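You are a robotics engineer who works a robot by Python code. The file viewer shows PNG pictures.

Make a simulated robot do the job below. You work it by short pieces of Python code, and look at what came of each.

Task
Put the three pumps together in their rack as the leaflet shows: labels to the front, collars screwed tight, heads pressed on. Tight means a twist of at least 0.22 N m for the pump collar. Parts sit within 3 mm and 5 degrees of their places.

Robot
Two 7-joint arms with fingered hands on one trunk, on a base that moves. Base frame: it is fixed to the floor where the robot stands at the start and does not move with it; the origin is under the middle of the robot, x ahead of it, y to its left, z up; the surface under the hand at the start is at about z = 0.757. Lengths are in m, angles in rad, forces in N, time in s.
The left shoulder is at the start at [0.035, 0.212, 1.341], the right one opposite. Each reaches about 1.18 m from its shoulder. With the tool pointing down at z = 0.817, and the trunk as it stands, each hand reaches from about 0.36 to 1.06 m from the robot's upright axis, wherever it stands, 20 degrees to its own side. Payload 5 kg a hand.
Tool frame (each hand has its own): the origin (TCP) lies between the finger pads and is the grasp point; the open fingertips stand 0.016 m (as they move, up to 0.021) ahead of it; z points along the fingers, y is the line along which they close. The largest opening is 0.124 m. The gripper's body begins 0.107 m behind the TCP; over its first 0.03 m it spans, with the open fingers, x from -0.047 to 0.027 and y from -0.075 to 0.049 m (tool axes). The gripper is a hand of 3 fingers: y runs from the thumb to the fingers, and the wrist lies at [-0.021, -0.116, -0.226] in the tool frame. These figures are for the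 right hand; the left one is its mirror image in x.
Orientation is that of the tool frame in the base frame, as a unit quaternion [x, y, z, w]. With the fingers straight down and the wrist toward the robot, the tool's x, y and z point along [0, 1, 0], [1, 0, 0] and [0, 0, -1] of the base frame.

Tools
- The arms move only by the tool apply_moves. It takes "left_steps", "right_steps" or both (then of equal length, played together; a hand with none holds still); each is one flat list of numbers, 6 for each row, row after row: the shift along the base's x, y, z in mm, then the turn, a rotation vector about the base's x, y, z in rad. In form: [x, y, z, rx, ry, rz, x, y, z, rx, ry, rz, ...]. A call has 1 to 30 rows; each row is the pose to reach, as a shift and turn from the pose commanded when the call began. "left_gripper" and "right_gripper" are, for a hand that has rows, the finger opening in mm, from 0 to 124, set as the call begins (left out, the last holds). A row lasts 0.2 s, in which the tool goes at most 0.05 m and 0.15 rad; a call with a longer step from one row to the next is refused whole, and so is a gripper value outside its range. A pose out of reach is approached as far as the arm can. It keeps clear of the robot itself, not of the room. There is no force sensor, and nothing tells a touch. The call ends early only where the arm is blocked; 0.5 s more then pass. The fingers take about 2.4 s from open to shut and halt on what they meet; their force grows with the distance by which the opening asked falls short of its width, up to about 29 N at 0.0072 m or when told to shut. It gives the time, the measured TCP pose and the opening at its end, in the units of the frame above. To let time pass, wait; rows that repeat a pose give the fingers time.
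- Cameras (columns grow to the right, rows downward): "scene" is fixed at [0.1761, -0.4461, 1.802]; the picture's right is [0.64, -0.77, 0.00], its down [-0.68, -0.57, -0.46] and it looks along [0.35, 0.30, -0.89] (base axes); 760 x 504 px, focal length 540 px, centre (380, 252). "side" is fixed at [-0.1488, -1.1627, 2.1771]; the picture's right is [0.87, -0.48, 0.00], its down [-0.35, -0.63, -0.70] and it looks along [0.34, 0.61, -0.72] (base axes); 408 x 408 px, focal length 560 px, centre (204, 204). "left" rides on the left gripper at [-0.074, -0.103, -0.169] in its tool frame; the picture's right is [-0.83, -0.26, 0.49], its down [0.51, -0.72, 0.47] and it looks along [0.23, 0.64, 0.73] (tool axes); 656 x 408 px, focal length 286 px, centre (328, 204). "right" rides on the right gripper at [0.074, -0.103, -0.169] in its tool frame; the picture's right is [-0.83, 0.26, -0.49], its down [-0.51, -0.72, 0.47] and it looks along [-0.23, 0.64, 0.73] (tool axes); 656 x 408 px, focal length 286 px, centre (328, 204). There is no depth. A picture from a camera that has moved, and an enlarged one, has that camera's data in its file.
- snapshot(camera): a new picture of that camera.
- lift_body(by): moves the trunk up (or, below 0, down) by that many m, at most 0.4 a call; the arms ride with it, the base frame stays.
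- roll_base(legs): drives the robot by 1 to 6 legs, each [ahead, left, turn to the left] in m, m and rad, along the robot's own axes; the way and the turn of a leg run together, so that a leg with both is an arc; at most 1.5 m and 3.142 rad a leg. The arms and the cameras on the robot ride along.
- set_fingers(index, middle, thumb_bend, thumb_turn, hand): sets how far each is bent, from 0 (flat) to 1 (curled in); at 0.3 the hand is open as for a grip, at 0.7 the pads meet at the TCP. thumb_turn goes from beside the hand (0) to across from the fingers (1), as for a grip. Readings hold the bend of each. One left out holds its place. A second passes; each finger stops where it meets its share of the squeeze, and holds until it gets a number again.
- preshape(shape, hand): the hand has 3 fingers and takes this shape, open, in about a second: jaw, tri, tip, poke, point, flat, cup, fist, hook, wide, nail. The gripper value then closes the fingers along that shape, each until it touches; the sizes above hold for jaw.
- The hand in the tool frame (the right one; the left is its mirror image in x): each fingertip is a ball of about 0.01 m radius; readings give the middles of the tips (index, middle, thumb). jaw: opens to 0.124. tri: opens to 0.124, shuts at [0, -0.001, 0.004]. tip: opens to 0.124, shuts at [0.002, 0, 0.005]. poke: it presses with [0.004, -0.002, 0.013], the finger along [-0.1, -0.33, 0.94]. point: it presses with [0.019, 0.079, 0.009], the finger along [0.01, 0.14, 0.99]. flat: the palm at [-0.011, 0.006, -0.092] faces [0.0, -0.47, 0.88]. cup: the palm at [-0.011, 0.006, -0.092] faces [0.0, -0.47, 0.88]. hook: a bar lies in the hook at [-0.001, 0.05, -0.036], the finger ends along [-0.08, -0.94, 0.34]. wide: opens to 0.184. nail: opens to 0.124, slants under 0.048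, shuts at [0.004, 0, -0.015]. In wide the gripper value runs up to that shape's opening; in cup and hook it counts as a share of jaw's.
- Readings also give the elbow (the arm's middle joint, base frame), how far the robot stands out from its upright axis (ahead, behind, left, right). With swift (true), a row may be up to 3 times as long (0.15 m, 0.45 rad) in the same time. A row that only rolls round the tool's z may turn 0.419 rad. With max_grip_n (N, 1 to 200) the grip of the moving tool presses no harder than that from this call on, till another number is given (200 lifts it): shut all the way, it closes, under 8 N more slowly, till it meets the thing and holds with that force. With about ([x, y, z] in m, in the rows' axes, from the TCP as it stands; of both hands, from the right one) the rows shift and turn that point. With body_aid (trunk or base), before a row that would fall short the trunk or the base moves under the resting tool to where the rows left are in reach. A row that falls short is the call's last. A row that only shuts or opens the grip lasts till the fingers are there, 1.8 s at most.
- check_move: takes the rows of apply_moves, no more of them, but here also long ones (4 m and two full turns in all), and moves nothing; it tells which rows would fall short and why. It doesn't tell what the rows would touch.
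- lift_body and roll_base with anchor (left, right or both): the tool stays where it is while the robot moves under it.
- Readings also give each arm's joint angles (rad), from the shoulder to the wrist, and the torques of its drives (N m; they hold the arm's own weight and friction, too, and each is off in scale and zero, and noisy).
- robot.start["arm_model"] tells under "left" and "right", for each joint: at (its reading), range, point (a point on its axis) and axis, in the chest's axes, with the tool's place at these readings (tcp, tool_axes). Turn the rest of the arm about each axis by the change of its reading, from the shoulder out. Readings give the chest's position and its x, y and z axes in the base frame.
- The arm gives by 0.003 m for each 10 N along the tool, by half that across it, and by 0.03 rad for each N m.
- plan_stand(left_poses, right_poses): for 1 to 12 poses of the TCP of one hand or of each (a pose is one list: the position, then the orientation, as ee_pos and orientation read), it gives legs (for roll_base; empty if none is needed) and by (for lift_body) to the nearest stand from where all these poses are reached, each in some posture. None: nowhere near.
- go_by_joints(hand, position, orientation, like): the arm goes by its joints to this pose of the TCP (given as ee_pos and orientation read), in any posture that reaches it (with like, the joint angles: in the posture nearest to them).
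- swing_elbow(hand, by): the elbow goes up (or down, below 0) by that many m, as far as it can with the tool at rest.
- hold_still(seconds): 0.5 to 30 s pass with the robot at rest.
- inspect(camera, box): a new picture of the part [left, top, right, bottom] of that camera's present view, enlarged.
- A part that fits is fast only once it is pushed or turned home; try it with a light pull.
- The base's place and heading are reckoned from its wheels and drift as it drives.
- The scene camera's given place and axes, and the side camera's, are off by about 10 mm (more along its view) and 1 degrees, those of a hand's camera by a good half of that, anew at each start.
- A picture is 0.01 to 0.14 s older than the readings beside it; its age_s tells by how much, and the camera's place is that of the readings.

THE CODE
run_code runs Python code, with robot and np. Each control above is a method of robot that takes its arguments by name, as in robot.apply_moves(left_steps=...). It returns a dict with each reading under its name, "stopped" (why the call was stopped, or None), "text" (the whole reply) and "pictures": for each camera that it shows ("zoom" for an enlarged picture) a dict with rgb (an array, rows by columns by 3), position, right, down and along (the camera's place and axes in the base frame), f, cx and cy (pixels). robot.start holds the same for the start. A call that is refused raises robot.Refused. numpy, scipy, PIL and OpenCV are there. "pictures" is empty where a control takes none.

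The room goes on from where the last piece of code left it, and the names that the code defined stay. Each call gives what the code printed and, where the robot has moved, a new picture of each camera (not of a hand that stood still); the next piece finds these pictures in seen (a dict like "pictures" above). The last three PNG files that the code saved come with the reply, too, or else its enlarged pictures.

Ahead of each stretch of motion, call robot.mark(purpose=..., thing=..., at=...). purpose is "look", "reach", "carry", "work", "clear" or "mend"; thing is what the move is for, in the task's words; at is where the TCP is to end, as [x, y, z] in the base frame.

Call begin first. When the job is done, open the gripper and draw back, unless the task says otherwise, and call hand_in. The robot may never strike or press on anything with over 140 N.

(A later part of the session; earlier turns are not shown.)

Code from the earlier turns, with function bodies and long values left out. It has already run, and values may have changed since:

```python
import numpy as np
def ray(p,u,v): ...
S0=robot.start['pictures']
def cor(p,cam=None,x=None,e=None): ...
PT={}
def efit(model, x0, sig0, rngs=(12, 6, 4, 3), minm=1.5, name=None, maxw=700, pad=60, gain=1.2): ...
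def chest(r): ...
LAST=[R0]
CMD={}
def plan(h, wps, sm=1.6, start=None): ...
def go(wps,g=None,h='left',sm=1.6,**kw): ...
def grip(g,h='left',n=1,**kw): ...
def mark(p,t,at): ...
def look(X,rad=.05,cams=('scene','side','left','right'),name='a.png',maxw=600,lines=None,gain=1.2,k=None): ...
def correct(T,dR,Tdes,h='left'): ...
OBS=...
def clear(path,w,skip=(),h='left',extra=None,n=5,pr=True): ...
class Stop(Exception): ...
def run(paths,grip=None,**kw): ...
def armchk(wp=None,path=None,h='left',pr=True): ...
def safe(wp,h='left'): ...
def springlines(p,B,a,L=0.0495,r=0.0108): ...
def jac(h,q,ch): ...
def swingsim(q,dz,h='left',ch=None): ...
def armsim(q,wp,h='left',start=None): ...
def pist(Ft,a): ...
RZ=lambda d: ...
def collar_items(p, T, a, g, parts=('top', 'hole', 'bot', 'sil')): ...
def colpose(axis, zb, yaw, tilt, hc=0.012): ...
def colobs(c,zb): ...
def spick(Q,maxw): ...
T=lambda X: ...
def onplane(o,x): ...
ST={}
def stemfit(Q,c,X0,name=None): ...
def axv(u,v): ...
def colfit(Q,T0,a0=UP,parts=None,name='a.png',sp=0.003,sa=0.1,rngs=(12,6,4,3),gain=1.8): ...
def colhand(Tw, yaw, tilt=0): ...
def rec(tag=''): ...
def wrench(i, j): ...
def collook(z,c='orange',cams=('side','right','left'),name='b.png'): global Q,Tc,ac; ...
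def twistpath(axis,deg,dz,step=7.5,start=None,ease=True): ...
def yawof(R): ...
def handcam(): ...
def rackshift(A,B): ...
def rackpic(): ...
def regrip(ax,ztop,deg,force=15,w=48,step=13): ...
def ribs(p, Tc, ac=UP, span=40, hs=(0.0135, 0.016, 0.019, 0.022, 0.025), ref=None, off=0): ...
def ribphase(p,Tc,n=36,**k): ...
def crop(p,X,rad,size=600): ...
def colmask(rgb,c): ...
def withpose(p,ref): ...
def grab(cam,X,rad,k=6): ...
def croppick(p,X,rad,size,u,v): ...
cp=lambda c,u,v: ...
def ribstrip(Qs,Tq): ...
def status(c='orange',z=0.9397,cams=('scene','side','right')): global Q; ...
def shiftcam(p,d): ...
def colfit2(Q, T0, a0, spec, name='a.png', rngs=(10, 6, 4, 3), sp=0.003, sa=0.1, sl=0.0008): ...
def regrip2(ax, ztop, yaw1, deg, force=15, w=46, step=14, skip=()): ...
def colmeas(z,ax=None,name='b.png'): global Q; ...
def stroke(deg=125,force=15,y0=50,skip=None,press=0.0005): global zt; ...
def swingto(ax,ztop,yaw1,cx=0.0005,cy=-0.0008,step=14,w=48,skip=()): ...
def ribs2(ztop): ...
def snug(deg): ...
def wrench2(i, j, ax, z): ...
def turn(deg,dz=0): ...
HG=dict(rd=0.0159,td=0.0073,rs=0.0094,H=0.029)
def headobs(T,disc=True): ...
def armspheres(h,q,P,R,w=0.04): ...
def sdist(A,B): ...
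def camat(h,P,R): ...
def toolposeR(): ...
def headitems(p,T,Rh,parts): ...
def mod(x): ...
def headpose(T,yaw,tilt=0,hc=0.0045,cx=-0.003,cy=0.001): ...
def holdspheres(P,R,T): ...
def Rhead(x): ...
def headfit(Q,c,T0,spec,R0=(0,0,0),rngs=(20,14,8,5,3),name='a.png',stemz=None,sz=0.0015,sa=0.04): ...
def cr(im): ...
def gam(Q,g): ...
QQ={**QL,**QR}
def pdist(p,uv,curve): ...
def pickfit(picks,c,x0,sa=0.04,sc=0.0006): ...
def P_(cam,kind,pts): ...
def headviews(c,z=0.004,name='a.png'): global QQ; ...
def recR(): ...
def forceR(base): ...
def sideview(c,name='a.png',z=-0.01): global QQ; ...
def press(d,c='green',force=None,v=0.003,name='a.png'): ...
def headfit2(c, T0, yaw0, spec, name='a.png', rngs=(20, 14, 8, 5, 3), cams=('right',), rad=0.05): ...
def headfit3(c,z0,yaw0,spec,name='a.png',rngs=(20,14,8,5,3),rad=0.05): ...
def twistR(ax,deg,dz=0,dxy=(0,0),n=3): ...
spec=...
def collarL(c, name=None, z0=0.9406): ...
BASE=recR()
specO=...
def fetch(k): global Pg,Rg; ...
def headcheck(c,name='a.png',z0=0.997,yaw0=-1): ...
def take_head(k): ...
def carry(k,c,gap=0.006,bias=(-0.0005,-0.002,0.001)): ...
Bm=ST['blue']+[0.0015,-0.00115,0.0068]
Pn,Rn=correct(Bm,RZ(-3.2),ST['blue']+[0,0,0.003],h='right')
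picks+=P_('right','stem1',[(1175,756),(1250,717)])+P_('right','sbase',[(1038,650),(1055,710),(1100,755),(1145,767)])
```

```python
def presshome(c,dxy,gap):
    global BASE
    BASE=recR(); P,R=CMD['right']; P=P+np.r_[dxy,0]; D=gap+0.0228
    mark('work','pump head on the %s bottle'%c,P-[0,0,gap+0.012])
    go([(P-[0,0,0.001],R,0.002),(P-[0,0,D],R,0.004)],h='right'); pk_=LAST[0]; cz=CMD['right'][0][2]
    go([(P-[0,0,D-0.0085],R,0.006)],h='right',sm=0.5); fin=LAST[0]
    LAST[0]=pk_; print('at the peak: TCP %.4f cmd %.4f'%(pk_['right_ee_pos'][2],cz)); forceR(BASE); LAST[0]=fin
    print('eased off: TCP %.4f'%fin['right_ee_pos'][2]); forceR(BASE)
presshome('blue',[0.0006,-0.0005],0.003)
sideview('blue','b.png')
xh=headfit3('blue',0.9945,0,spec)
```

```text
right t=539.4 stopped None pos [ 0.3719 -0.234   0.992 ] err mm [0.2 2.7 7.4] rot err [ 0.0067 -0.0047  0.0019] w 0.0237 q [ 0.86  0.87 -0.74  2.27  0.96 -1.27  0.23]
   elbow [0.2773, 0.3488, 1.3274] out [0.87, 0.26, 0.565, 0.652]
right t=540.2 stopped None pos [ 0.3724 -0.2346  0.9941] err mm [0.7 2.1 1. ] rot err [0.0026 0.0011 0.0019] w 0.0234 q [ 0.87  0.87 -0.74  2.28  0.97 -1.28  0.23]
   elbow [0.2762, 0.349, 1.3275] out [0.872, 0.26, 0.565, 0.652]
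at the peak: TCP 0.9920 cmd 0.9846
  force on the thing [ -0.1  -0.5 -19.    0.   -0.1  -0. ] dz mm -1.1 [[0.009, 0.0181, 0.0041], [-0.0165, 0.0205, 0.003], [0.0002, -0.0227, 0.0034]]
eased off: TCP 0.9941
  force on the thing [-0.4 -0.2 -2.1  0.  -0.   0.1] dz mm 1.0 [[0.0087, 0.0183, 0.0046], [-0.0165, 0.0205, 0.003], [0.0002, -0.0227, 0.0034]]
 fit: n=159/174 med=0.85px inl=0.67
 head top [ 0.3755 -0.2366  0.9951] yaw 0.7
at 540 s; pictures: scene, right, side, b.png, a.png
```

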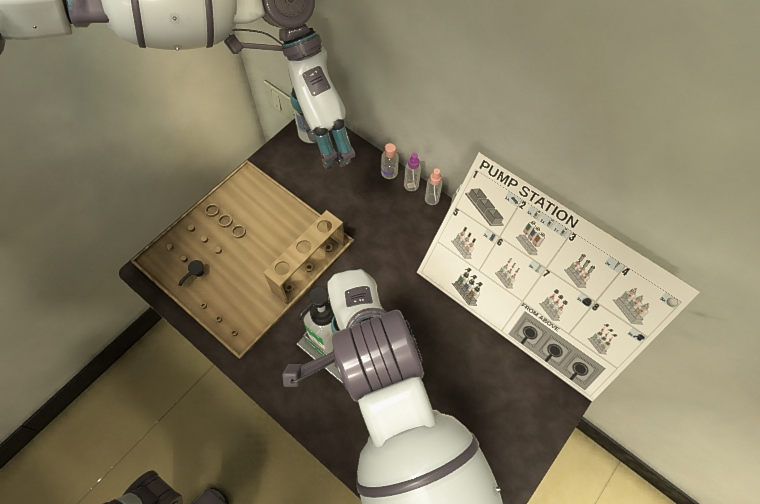

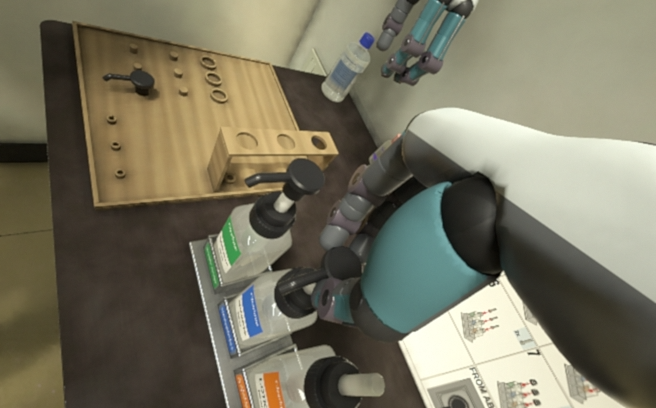

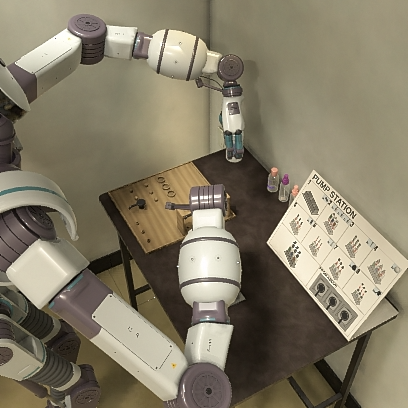

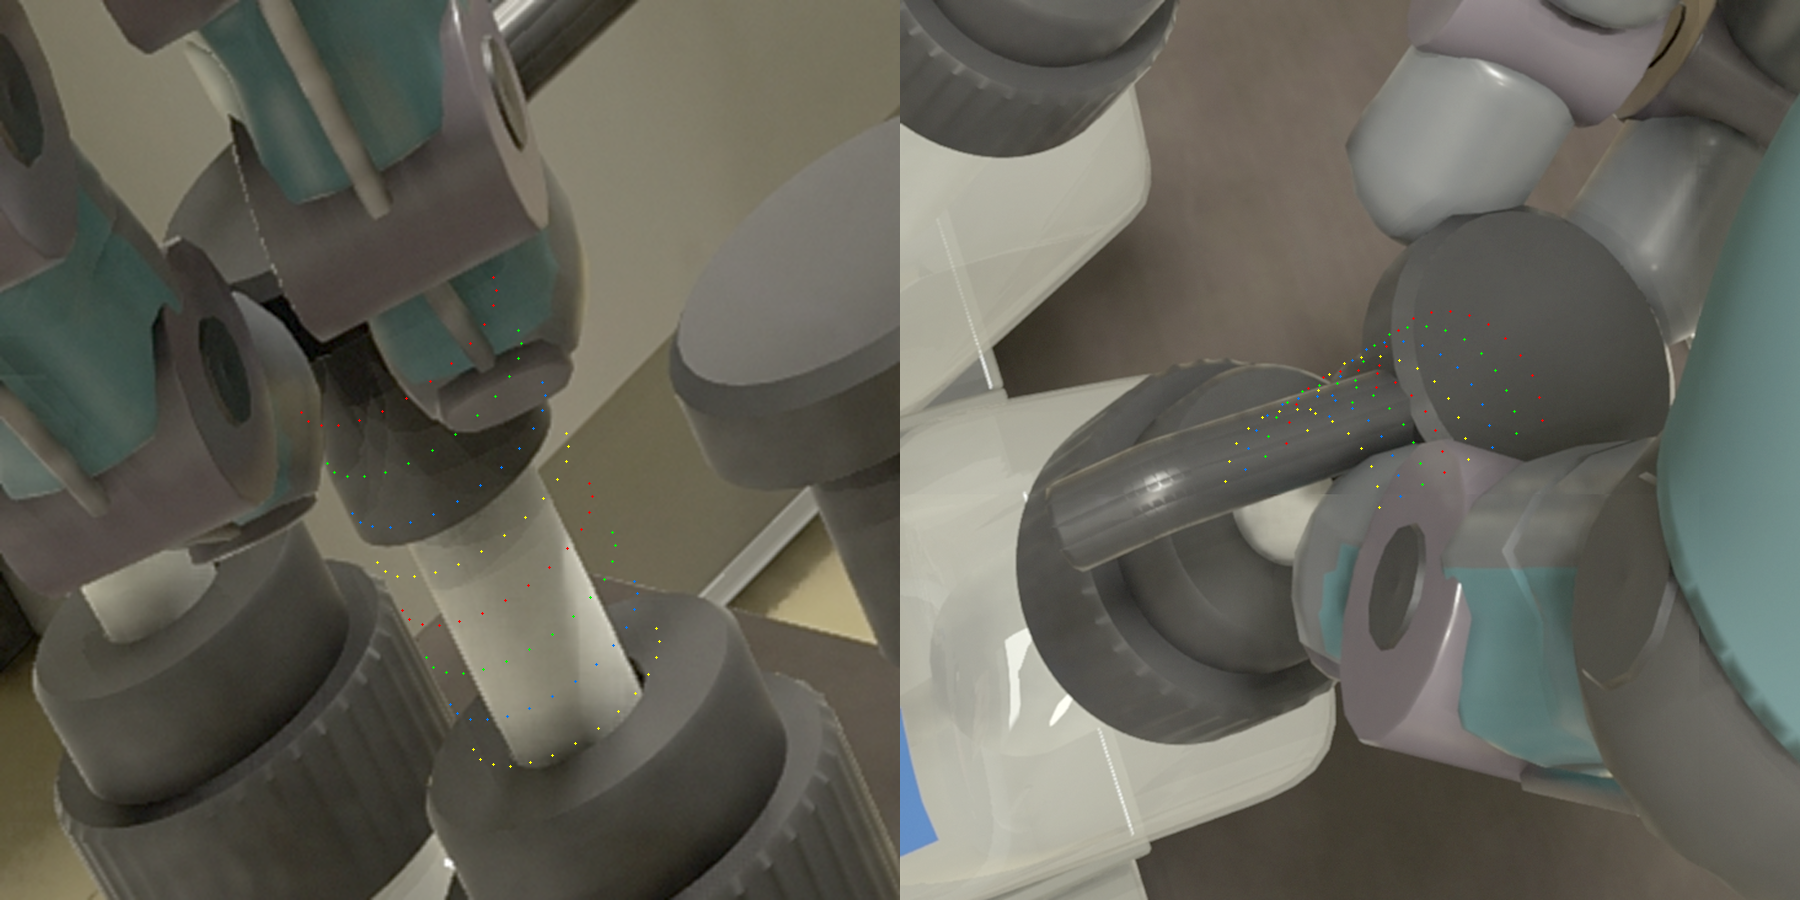

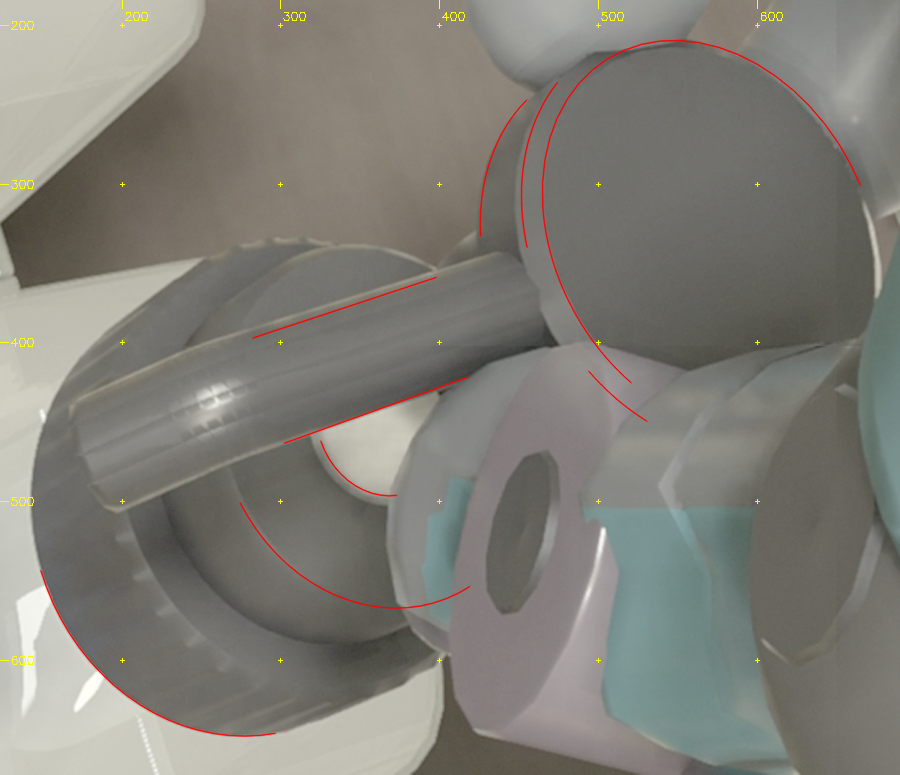

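```python
run({'right':twistR(ST['blue']-[0.0007,0.0015,0],-1.3,n=1)})
mark('clear','pump head on the blue bottle',CMD['right'][0]+[0,0,0.04])
grip(42,h='right')
xh=headfit3('blue',0.9955,-0.5,specO)
OBS['head_blue']=headobs([0.376,-0.2367,0.9955])
# the way to the last head: forearm against the spouts
ch=chest(LAST[0]); qr=np.array(LAST[0]['right_joint angles']); P,R=CMD['right']
for yaw in (51,45,40):
    Pg,Rg=headpose(PT['hd3']+[-0.0004,0.0003,0],yaw,hc=0.004,cx=-0.0025)
    wp=[(P+[0,0,0.045],None,0.015),([0.33,-0.16,1.055],Rg),([0.30,-0.04,1.02],Rg),([0.30,0.10,0.90],Rg),(Pg+[0,0,0.06],Rg),(Pg,Rg,0.025)]
    armchk(wp,h='right')
```

```text
right t=540.6 stopped None pos [ 0.3724 -0.2346  0.9942] err mm [0.7 2.  1.1] rot err [ 0.0011 -0.0026 -0.0007] w 0.0234 q [ 0.86  0.86 -0.74  2.28  0.95 -1.29  0.26]
   elbow [0.2738, 0.3484, 1.3268] out [0.872, 0.26, 0.565, 0.652]
right t=541.9 stopped None pos [ 0.3724 -0.2345  0.9946] err mm [0.7 2.1 1.5] rot err [ 0.0011 -0.0026 -0.0007] w 0.042 q [ 0.86  0.86 -0.74  2.28  0.95 -1.29  0.26]
   elbow [0.2738, 0.3484, 1.3268] out [0.872, 0.26, 0.565, 0.652]
 fit: n=170/188 med=0.66px inl=0.70
 head top [ 0.3773 -0.2376  0.9941] yaw -0.1
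arm: ok True elbow ymax -0.379 end [ 0.15 -0.38  0.95] forearm [('head_green', 19), ('head_blue', 35)] q [ 0.86  0.16 -1.29  1.81  0.31 -1.22  0.52]
arm: ok True elbow ymax -0.374 end [ 0.15 -0.38  0.95] forearm [('head_green', 26), ('head_blue', 41)] q [ 0.85  0.15 -1.31  1.81  0.24 -1.27  0.64]
arm: ok True elbow ymax -0.369 end [ 0.15 -0.37  0.95] forearm [('head_green', 32), ('head_blue', 45)] q [ 0.85  0.14 -1.32  1.81  0.19 -1.31  0.74]
at 542 s; pictures: scene, right, side, a.png
```

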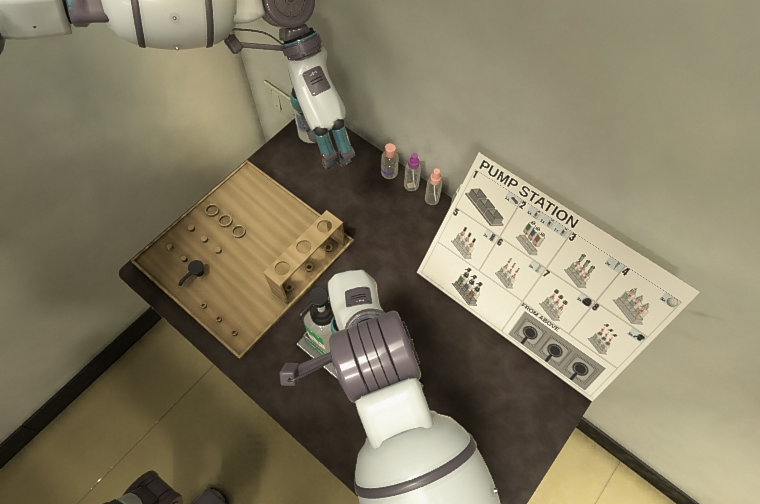

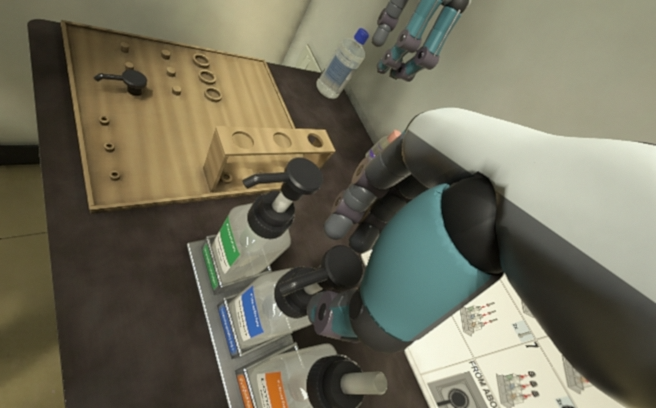

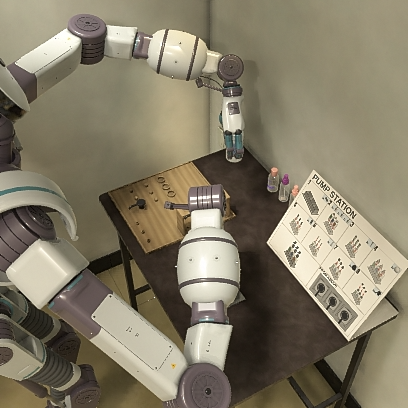

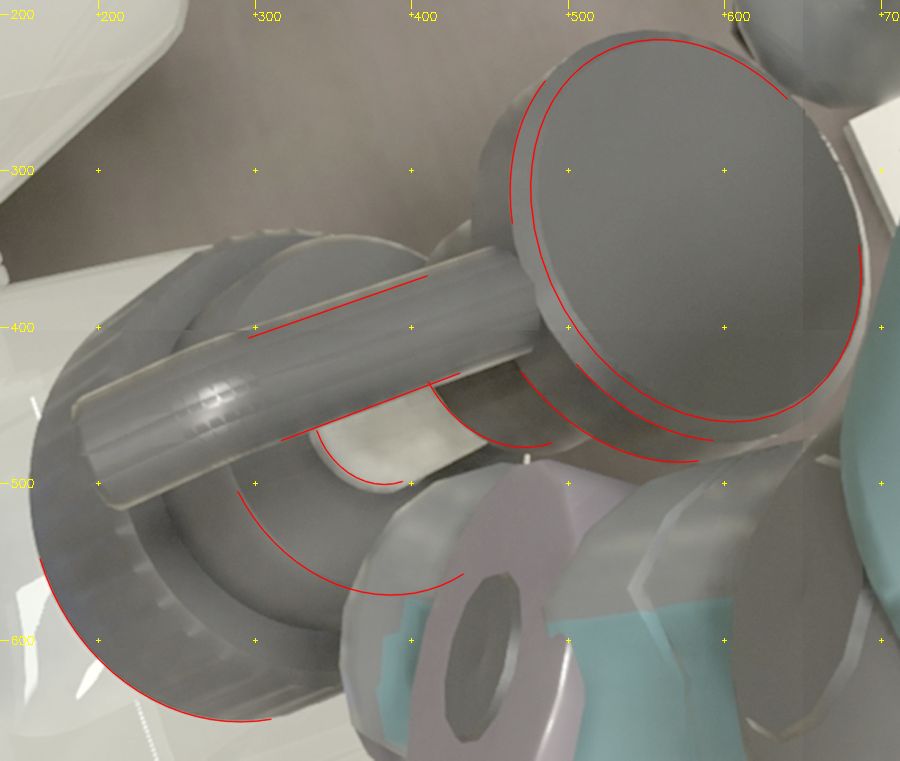

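```python
ps=cor(S0['scene'],'scene'); tip=np.array([0.329,-0.1585,0.983])
for uv in [(268,345),(262,320),(250,295),(272,375)]:
    o_,d_=ray(ps,*uv); print(uv,'gap mm %.0f'%(np.linalg.norm(np.cross(tip-o_,d_))*1000))
def fetch(k,yaw=50):
    global Pg,Rg
    P,R=CMD['right']
    Pg,Rg=headpose(PT[k]+[0.0002,-0.0003,0],yaw,hc=0.0037,cx=-0.0025)
    wp=[(P+[0,0,0.048],None,0.015),([0.33,-0.16,1.055],Rg),([0.30,-0.04,1.02],Rg),([0.30,0.11,0.90],Rg),(Pg+[0,0,0.06],Rg),(Pg+[0,0,0.03],Rg,0.025)]
    path=plan('right',wp); o=clear(path[2:],0.042,h='right')
    if o[0][0]<0.004: raise Stop('tight')
    safe(wp,h='right')
    run({'right':path[:3]})
    mark('reach','pump head for the orange bottle',Pg)
    r=run({'right':path[3:]},{'right':38}); print(r['right_elbow'])
    Q=look(PT[k]+[0,0,0.015],0.06,('right',),name=None); p=Q['right']
    def mod(x): return headitems(p,np.r_[x[:2],0.7937],RZ(x[2]),[('top',150,330),('spout',)])
    x=efit(mod,np.r_[PT[k][:2]+[0.0,0.0015],0],[.003,.003,3],rngs=(20,12,6,3),minm=0.5,name='c.png',maxw=600,gain=2); print('seen',x,'less known',(x[:2]-PT[k][:2])*1000)
fetch('hd3')
xb=headcheck('blue',z0=0.9955); armchk([(Pg,Rg,0.008)],h='right')
```

```text
(268, 345) gap mm 62
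(262, 320) gap mm 57
(250, 295) gap mm 84
(272, 375) gap mm 95
clear: head_blue 19mm(row0,s0), hd3 20mm(row15,s0), head_green 32mm(row0,s0), st_blue 39mm(row0,s0), rings 42mm(row15,s13)
arm: ok True elbow ymax -0.378 end [ 0.16 -0.38  0.96] forearm [('head_green', 19), ('head_blue', 36)] q [ 0.88  0.15 -1.28  1.85  0.33 -1.29  0.54]
right t=542.9 stopped None pos [ 0.3727 -0.2343  1.0251] err mm [ 1.   2.3 -0.3] rot err [ 0.0011 -0.0026 -0.0007] w 0.0418 q [ 0.91  0.86 -0.72  2.3   0.99 -1.34  0.28]
   elbow [0.2738, 0.3484, 1.3268] out [0.872, 0.26, 0.565, 0.651]
right t=546.5 stopped None pos [0.3101 0.1488 0.823 ] err mm [ 1.9  1.5 -1. ] rot err [-0.0019  0.0007 -0.0042] w 0.0396 q [ 0.88  0.15 -1.27  1.84  0.33 -1.28  0.54]
   elbow [0.2738, 0.3484, 1.3268] out [0.872, 0.26, 0.565, 0.324]
[0.1587, -0.3772, 0.9551]
 fit: n=44/44 med=0.88px inl=0.70
seen [0.3094 0.1497 1.1131] less known [-1.113   2.9366]
 fit: n=218/218 med=0.32px inl=0.93
blue head top [ 0.3752 -0.2376  0.9948] yaw -0.8 collar [ 0.3756 -0.2369  0.9404] head-collar 54.3 mm off pocket mm [-0.6 -0.1] [-0.2  0.6]
arm: ok True elbow ymax -0.379 end [ 0.15 -0.38  0.95] forearm [('head_green', 20), ('head_blue', 40)] q [ 0.85  0.15 -1.29  1.8   0.3  -1.23  0.53]
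at 547 s; pictures: scene, right, side, c.png, a.png
```

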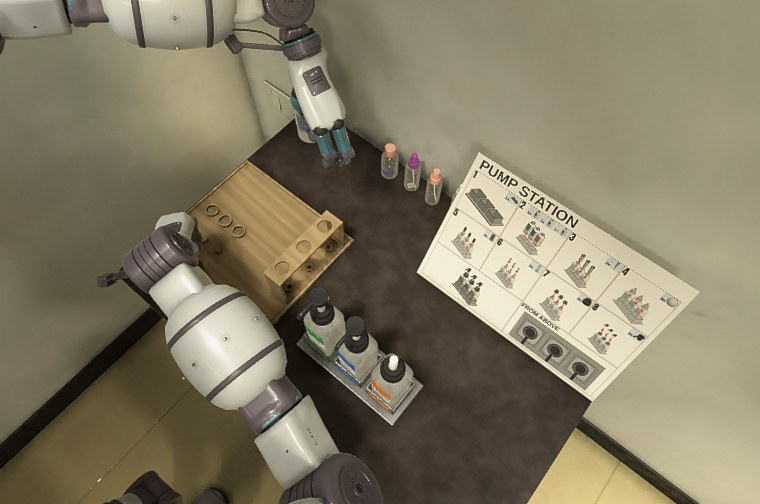

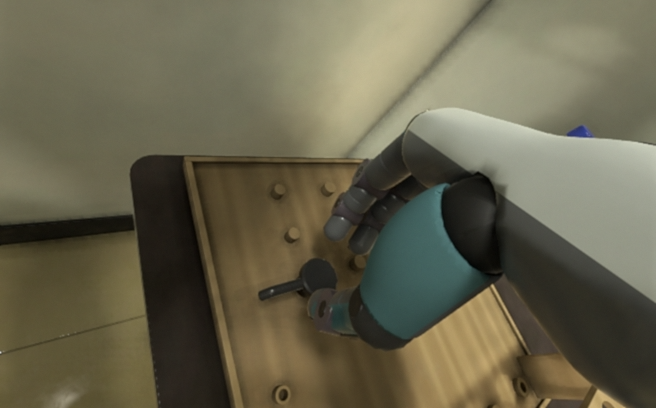

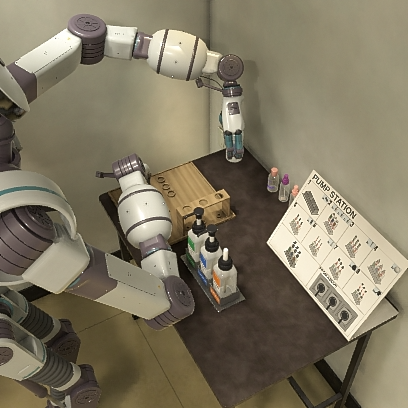

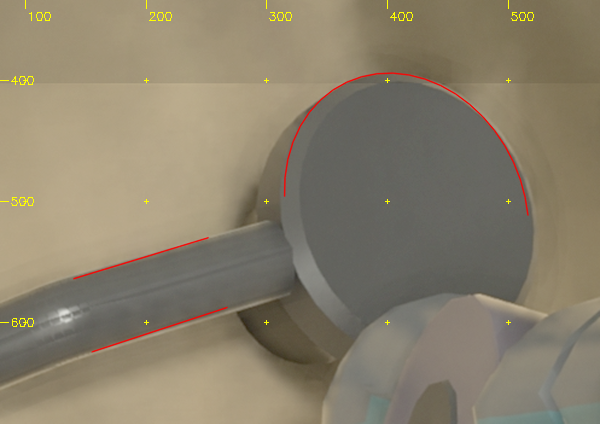

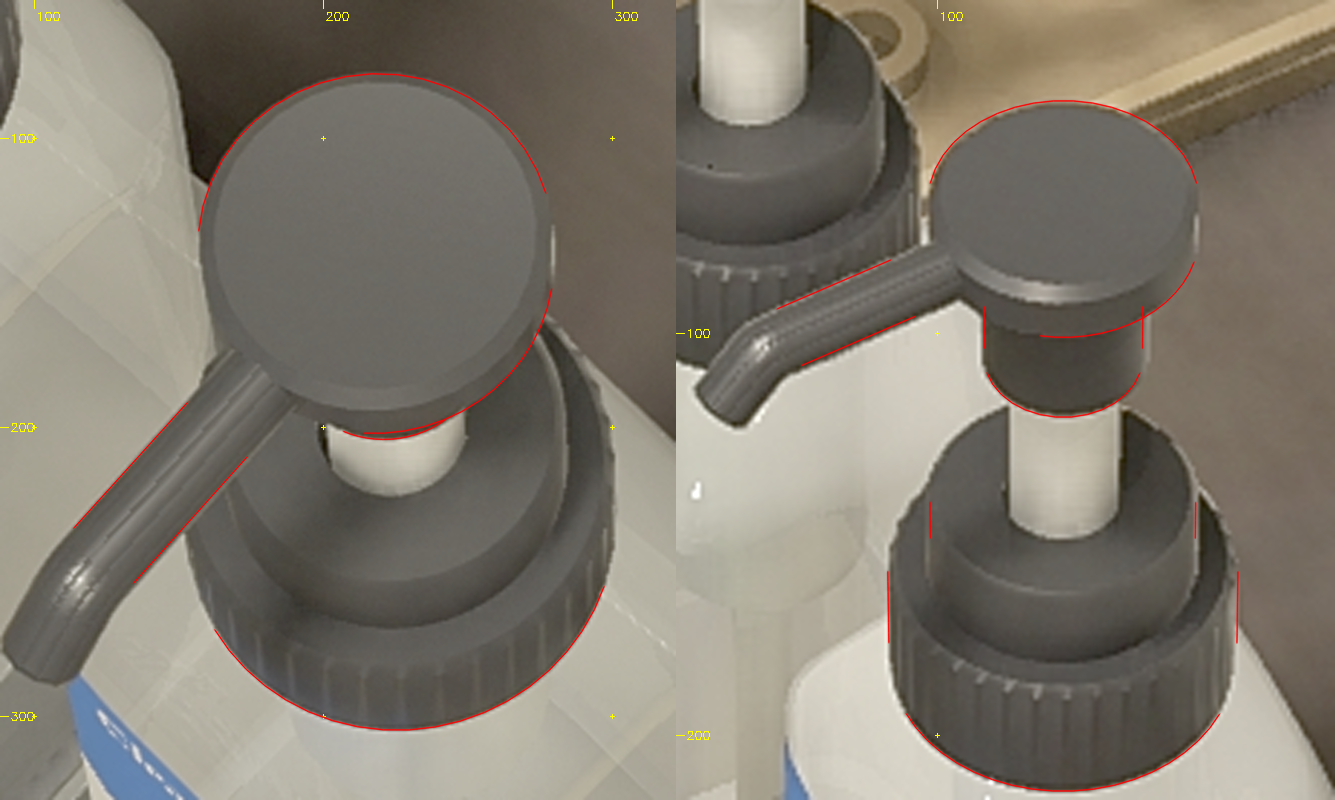

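```python
OBS['head_blue']=headobs(xb[:3])
take_head('hd3')
def carry(k,c,gap=0.006,bias=(-0.001,-0.0015,0.0005)):
    P,R=CMD['right']; T=PT[k]; ex=holdspheres(P,R,T); OBS.pop(k,None)
    Ph=P+(ST[c]+[0,0,gap+HG['H']]-T)+bias
    mark('carry','pump head for the %s bottle'%c,Ph-[0,0,0.02])
    wp=[(P+[0,0,0.02],None,0.01),(P+[-0.003,-0.003,0.08],None,0.03),([0.30,0.04,1.0],None),([0.32,-0.10,1.055],None)]
    wp+=[([0.36,ST[c][1]+0.04,1.055],None)]
    wp+=[(Ph+[0,0,0.016],None,0.03),(Ph,None,0.012)]
    o=clear(plan('right',wp)[3:],0.026,h='right',extra=ex,skip=('st_'+c,))
    if o[0][0]<0.008: raise Stop('tight')
    safe(wp,h='right')
    r=go(wp,g=0,h='right',max_grip_n=17); print(r['right_fingertips'],r['right_elbow']); return r
carry('hd3','orange')
headviews('orange',0.005)
```

```text
right t=547.9 stopped None pos [0.3095 0.1489 0.7939] err mm [ 1.3  1.6 -0.1] rot err [-0.0012  0.0026 -0.0042] w 0.0396 q [ 0.85  0.15 -1.29  1.8   0.3  -1.23  0.53]
   elbow [0.2738, 0.3484, 1.3268] out [0.872, 0.26, 0.565, 0.323]
right t=549.2 stopped None pos [0.3094 0.1491 0.7942] err mm [1.2 1.8 0.2] rot err [-0.0019  0.0007 -0.0042] w 0.0254 q [ 0.85  0.15 -1.29  1.8   0.3  -1.23  0.53]
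   elbow [0.2738, 0.3484, 1.3268] out [0.872, 0.26, 0.565, 0.323]
[[0.0075, 0.02, 0.005], [-0.0165, 0.0217, 0.0057], [0.0003, -0.0251, 0.0046]]
clear: head_blue 31mm(row12,s60), head_green 32mm(row10,s60), col_orange 44mm(row17,s60), orange 45mm(row17,s60), h_orange 46mm(row17,s60)
arm: ok True elbow ymax -0.377 end [ 0.03 -0.74  1.12] forearm [('head_green', 20), ('head_blue', 38)] q [ 0.77  1.02 -0.58  2.26  1.16 -1.22  0.05]
right t=553.9 stopped None pos [ 0.3737 -0.3151  1.0156] err mm [1.2 0.9 1. ] rot err [-0.0019  0.0007 -0.0042] w 0.0224 q [ 0.78  1.02 -0.58  2.26  1.16 -1.23  0.06]
   elbow [0.2738, 0.3484, 1.3268] out [0.872, 0.26, 0.565, 0.703]
[[0.0081, 0.0193, 0.0054], [-0.0154, 0.0206, 0.0051], [-0.0001, -0.0228, 0.0032]] [0.034, -0.7386, 1.1203]
at 554 s; pictures: scene, right, side, c.png, a.png
```

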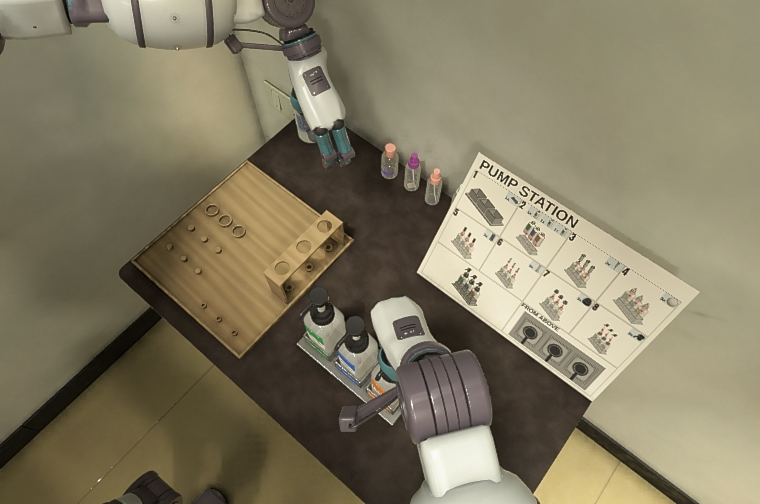

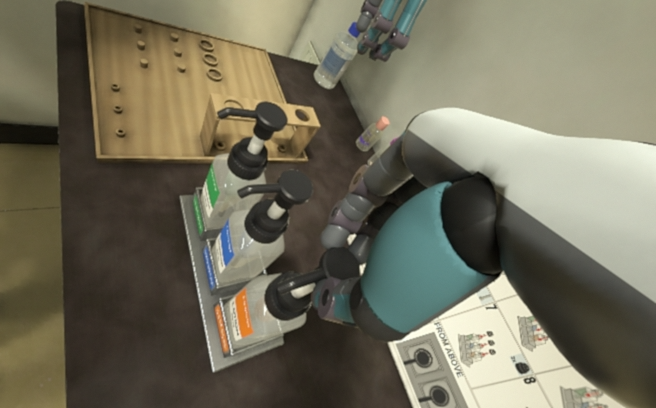

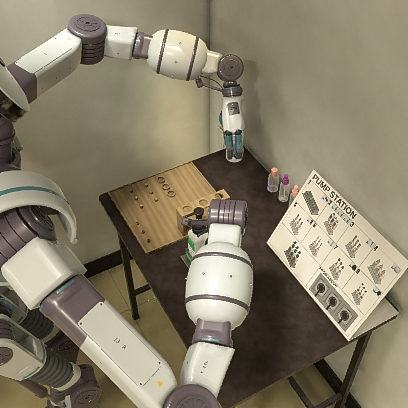

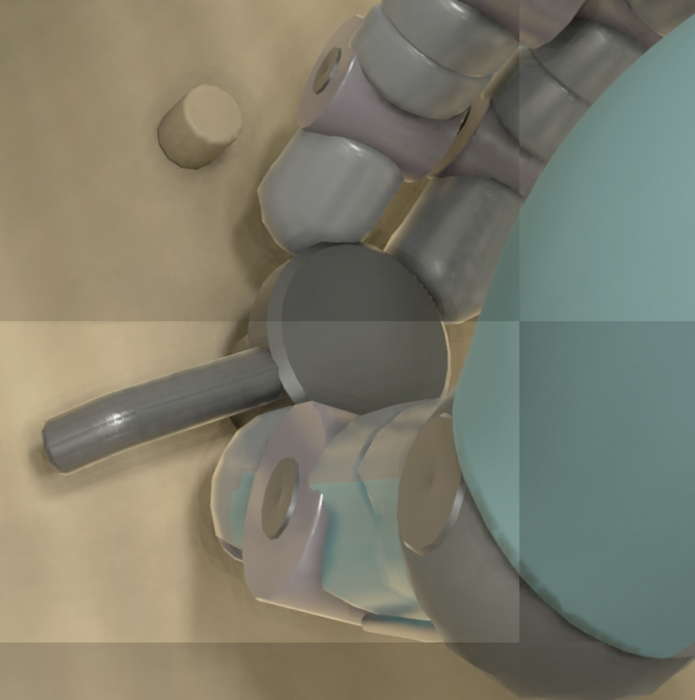

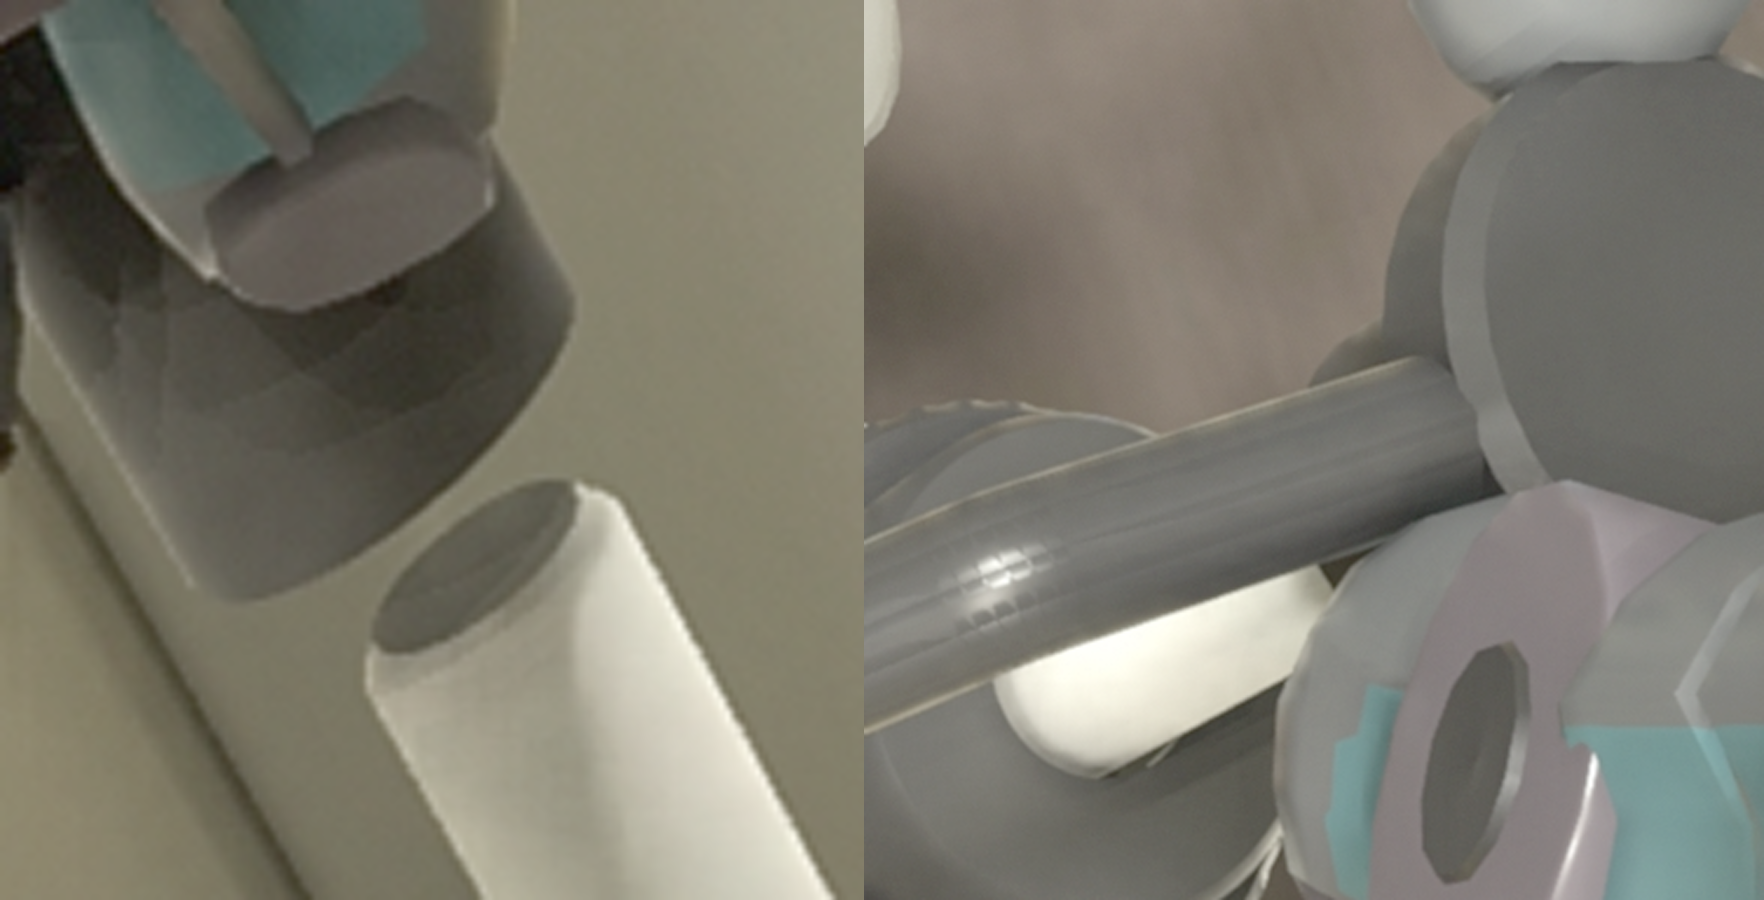

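```python
pk=spick(QQ,900)
picks=P_('left','bot',[(205,596),(245,602),(310,583),(380,543),(450,483),(510,420),(555,360),(573,320)])+P_('left','sil0',[(30,305),(190,580)])+P_('left','sil1',[(497,150),(570,285)])
picks+=P_('left','stop',[(371,630),(390,654),(435,647),(495,607),(550,552),(578,505),(560,480),(510,488),(450,525),(398,578)])+P_('left','stem0',[(368,688),(487,895)])+P_('left','stem1',[(625,510),(832,895)])
picks+=P_('right','bot',[(1310,385),(1338,346),(1380,321),(1317,565),(1333,592)])
picks+=P_('right','low',[(1384,310),(1398,225),(1437,155)])+P_('right','edge',[(1442,270),(1457,175),(1453,365),(1483,450)])+P_('right','top',[(1483,270),(1502,160),(1498,375),(1545,478)])
picks+=P_('right','spout0',[(1040,474),(1405,357)])+P_('right','spout1',[(1040,657),(1380,543)])
picks+=P_('right','stem1',[(1140,760),(1285,682)])+P_('right','sbase',[(994,680),(1015,733),(1060,768),(1100,778)])
xp=pickfit(picks,'orange',np.r_[ST['orange']+[0,0,0.036],0,0.0,2])
```

```text
res [ 0.04  0.09  0.11  0.08 -0.15 -0.18  0.    0.16 -0.08  0.03 -0.19 -0.14 -0.1  -0.18 -0.09 -0.33 -0.47 -0.47 -0.49 -0.14 -0.08 -0.13  0.04 -0.04
  0.11  0.14 -0.2  -0.07 -0.01 -0.13 -0.06 -0.01  0.   -0.12  0.14  0.24  0.14  0.19 -0.29 -0.06 -0.21 -0.05  0.24  0.29 -0.13 -0.37  0.18  0.23
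  0.14  0.14  0.02  0.14]
 head top [ 0.3769 -0.316   1.0142] tilt [0.0008 0.0127] +- [0.006  0.0069] yaw 2.2 cam [ 0.0001 -0.0001 -0.0002] [-0.0004 -0.0015  0.0001] r [0.0098 0.0159]
 socket mouth - stem top [ 0.7068 -1.016   6.4113]
at 554 s; pictures: none, as the robot has not moved
```

```python
Bm=ST['orange']+[0.0004,-0.0007,0.0064]
Pn,Rn=correct(Bm,RZ(-4.0),ST['orange']+[0,0,0.003],h='right')
go([(Pn+[0,0,0.002],Rn,0.003),(Pn,Rn,0.003)],h='right')
headviews('orange',0.003)
```

```text
right t=554.9 stopped None pos [ 0.3734 -0.3125  1.0106] err mm [ 1.3  2.5 -0.6] rot err [-0.0011  0.0026  0.0036] w 0.0228 q [ 0.77  1.01 -0.58  2.28  1.1  -1.23  0.13]
   elbow [0.2738, 0.3484, 1.3268] out [0.872, 0.26, 0.565, 0.701]
at 555 s; pictures: scene, right, side, a.png
```

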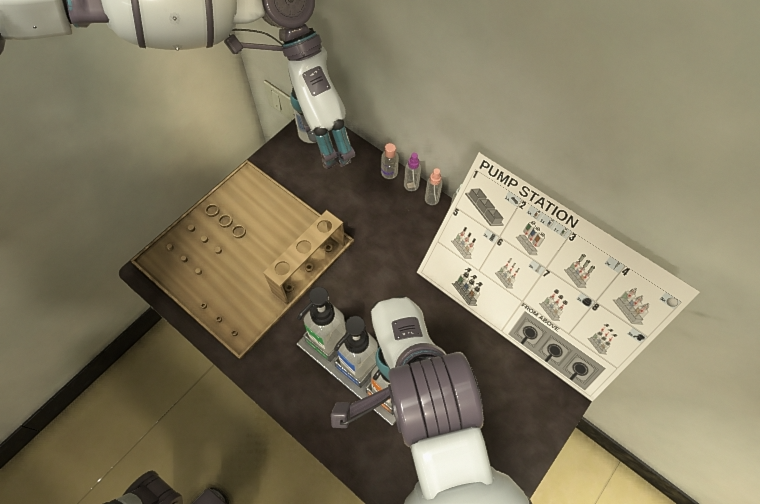

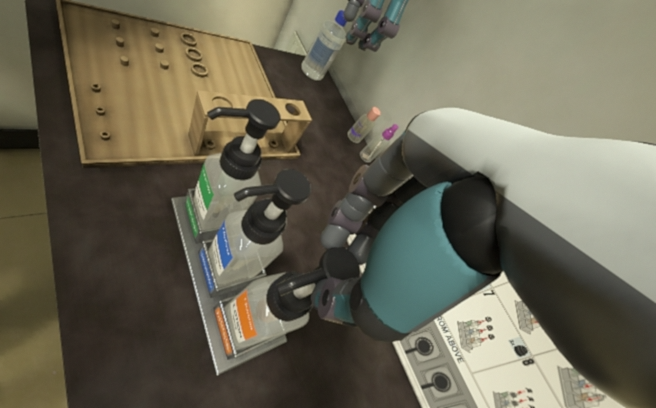

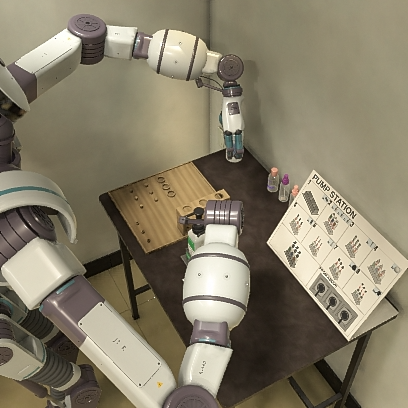

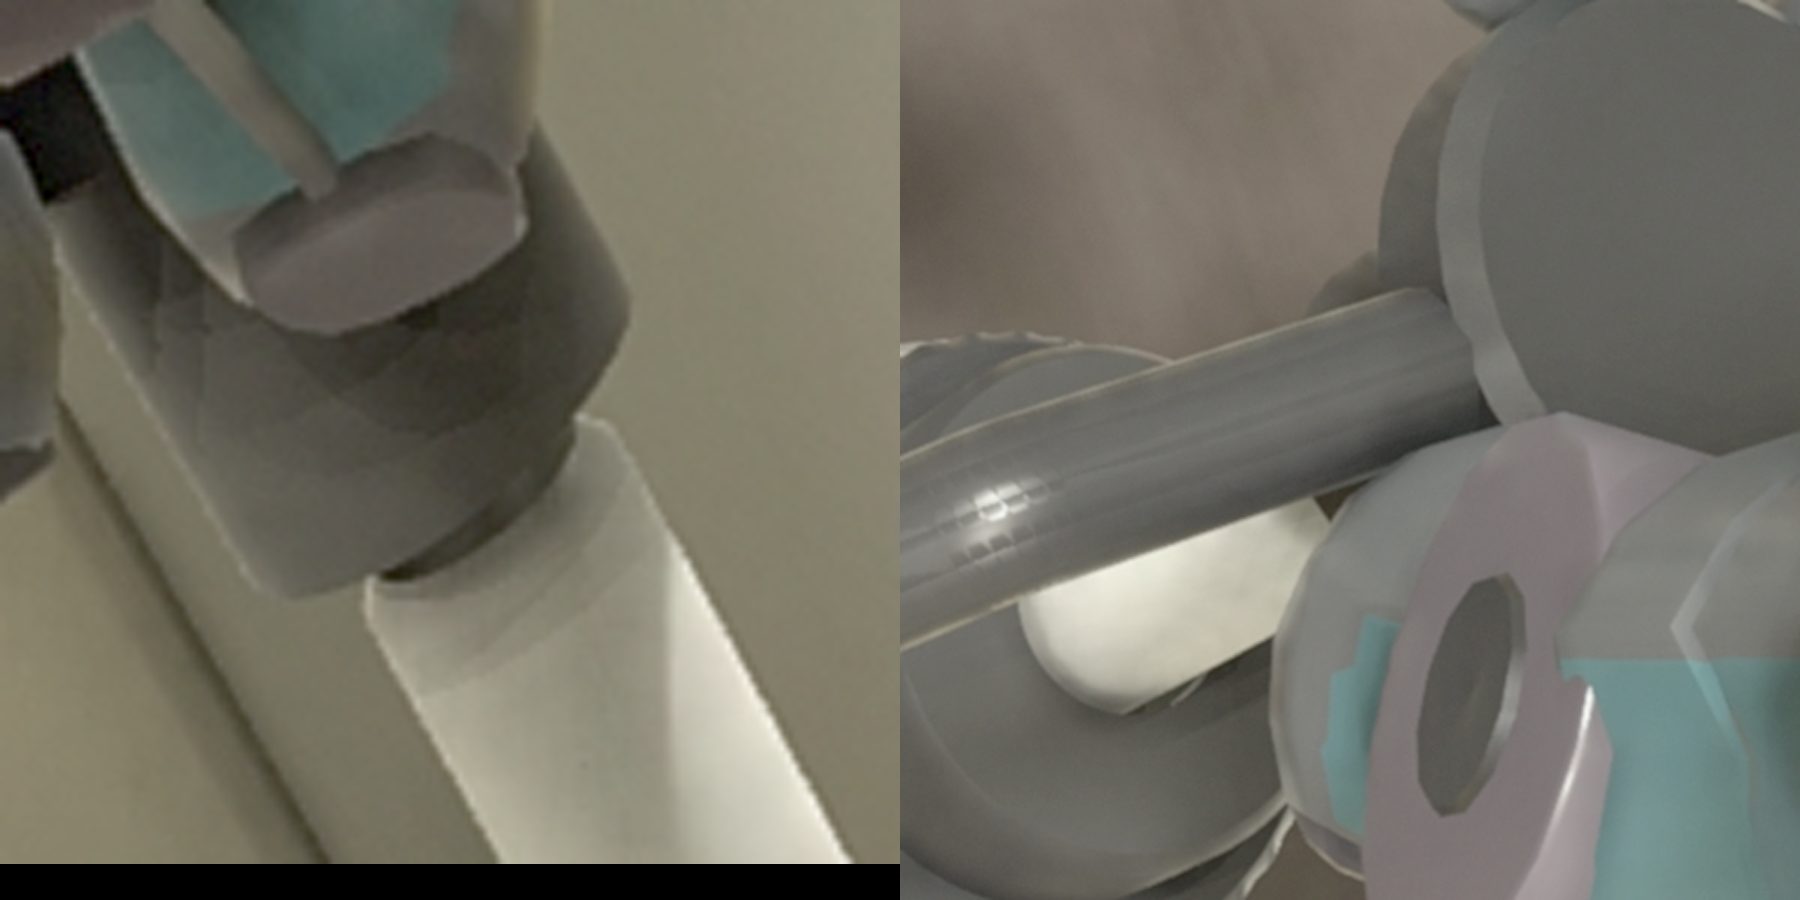

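```python
pk=spick(QQ,900)
picks=P_('left','bot',[(263,590),(295,598),(335,590),(370,575),(580,410),(608,370),(626,330)])+P_('left','sil0',[(62,255),(248,575)])+P_('left','sil1',[(540,128),(627,285)])
picks+=P_('left','stop',[(380,577),(410,578),(460,556),(510,520),(552,478),(575,432)])+P_('left','stem0',[(368,620),(500,860)])+P_('left','stem1',[(615,432),(852,860)])
picks+=P_('right','bot',[(1306,315),(1333,277),(1375,252),(1314,497),(1330,523)])
picks+=P_('right','low',[(1379,240),(1393,157),(1432,88)])+P_('right','edge',[(1437,200),(1452,108),(1448,297),(1478,382)])+P_('right','top',[(1478,200),(1497,92),(1493,307),(1540,410)])
picks+=P_('right','spout0',[(1035,405),(1400,289)])+P_('right','spout1',[(1035,588),(1375,475)])
picks+=P_('right','stem1',[(1150,702),(1272,636)])+P_('right','sbase',[(1018,605),(1036,662),(1080,701),(1120,713)])
xp=pickfit(picks,'orange',np.r_[ST['orange']+[0,0,0.032],0,0.0,-1.5])
off=xp[:3]-Rhead(xp[3:6])[:,2]*HG['H']-ST['orange']
if np.linalg.norm(off[:2])<0.001:
    presshome('orange',-0.7*off[:2],off[2])
    sideview('orange','b.png'); xh=headfit3('orange',0.9945,-1.5,spec)
```

```text
res [-0.02  0.05  0.02 -0.07  0.04  0.08  0.1  -0.01  0.04 -0.14 -0.21 -0.1   0.04  0.01 -0.02 -0.01 -0.24  0.01  0.19  0.29  0.01 -0.26 -0.09  0.01
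 -0.19 -0.1  -0.01  0.02 -0.08  0.08  0.19  0.08  0.19 -0.38 -0.08 -0.27 -0.02  0.31  0.19 -0.13 -0.52  0.5   0.57  0.44  0.36  0.1   0.03]
 head top [ 0.3765 -0.3148  1.0106] tilt [0.0033 0.0082] +- [0.0062 0.0067] yaw -1.1 cam [0.0002 0.     0.    ] [-0.0004  0.0006  0.0003] r [0.0097 0.0156]
 socket mouth - stem top [0.4037 0.3399 2.8189]
right t=557.2 stopped None pos [ 0.3727 -0.312   0.9942] err mm [0.9 3.2 8.7] rot err [ 0.0015 -0.0071  0.0054] w 0.0248 q [ 0.74  1.01 -0.59  2.26  1.07 -1.2   0.12]
   elbow [0.2781, 0.3467, 1.324] out [0.87, 0.26, 0.565, 0.7]
right t=558.1 stopped None pos [ 0.3741 -0.3136  0.9959] err mm [2.3 1.6 1.9] rot err [ 0.      0.     -0.0035] w 0.0241 q [ 0.74  1.01 -0.59  2.27  1.07 -1.2   0.13]
   elbow [0.2769, 0.3474, 1.3284] out [0.872, 0.26, 0.565, 0.701]
at the peak: TCP 0.9942 cmd 0.9855
  force on the thing [ -0.6  -0.6 -19.1   0.1  -0.1  -0. ] dz mm 0.2 [[0.0081, 0.0193, 0.0054], [-0.0158, 0.0199, 0.0029], [-0.0001, -0.0228, 0.0032]]
eased off: TCP 0.9959
  force on the thing [-0.9 -0.4 -2.9  0.  -0.1 -0. ] dz mm 1.9 [[0.0081, 0.0193, 0.0054], [-0.0158, 0.0199, 0.0029], [-0.0001, -0.0228, 0.0032]]
 fit: n=160/174 med=1.03px inl=0.66
 head top [ 0.3763 -0.3157  0.995 ] yaw -0.1
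at 558 s; pictures: scene, right, side, b.png, a.png
```

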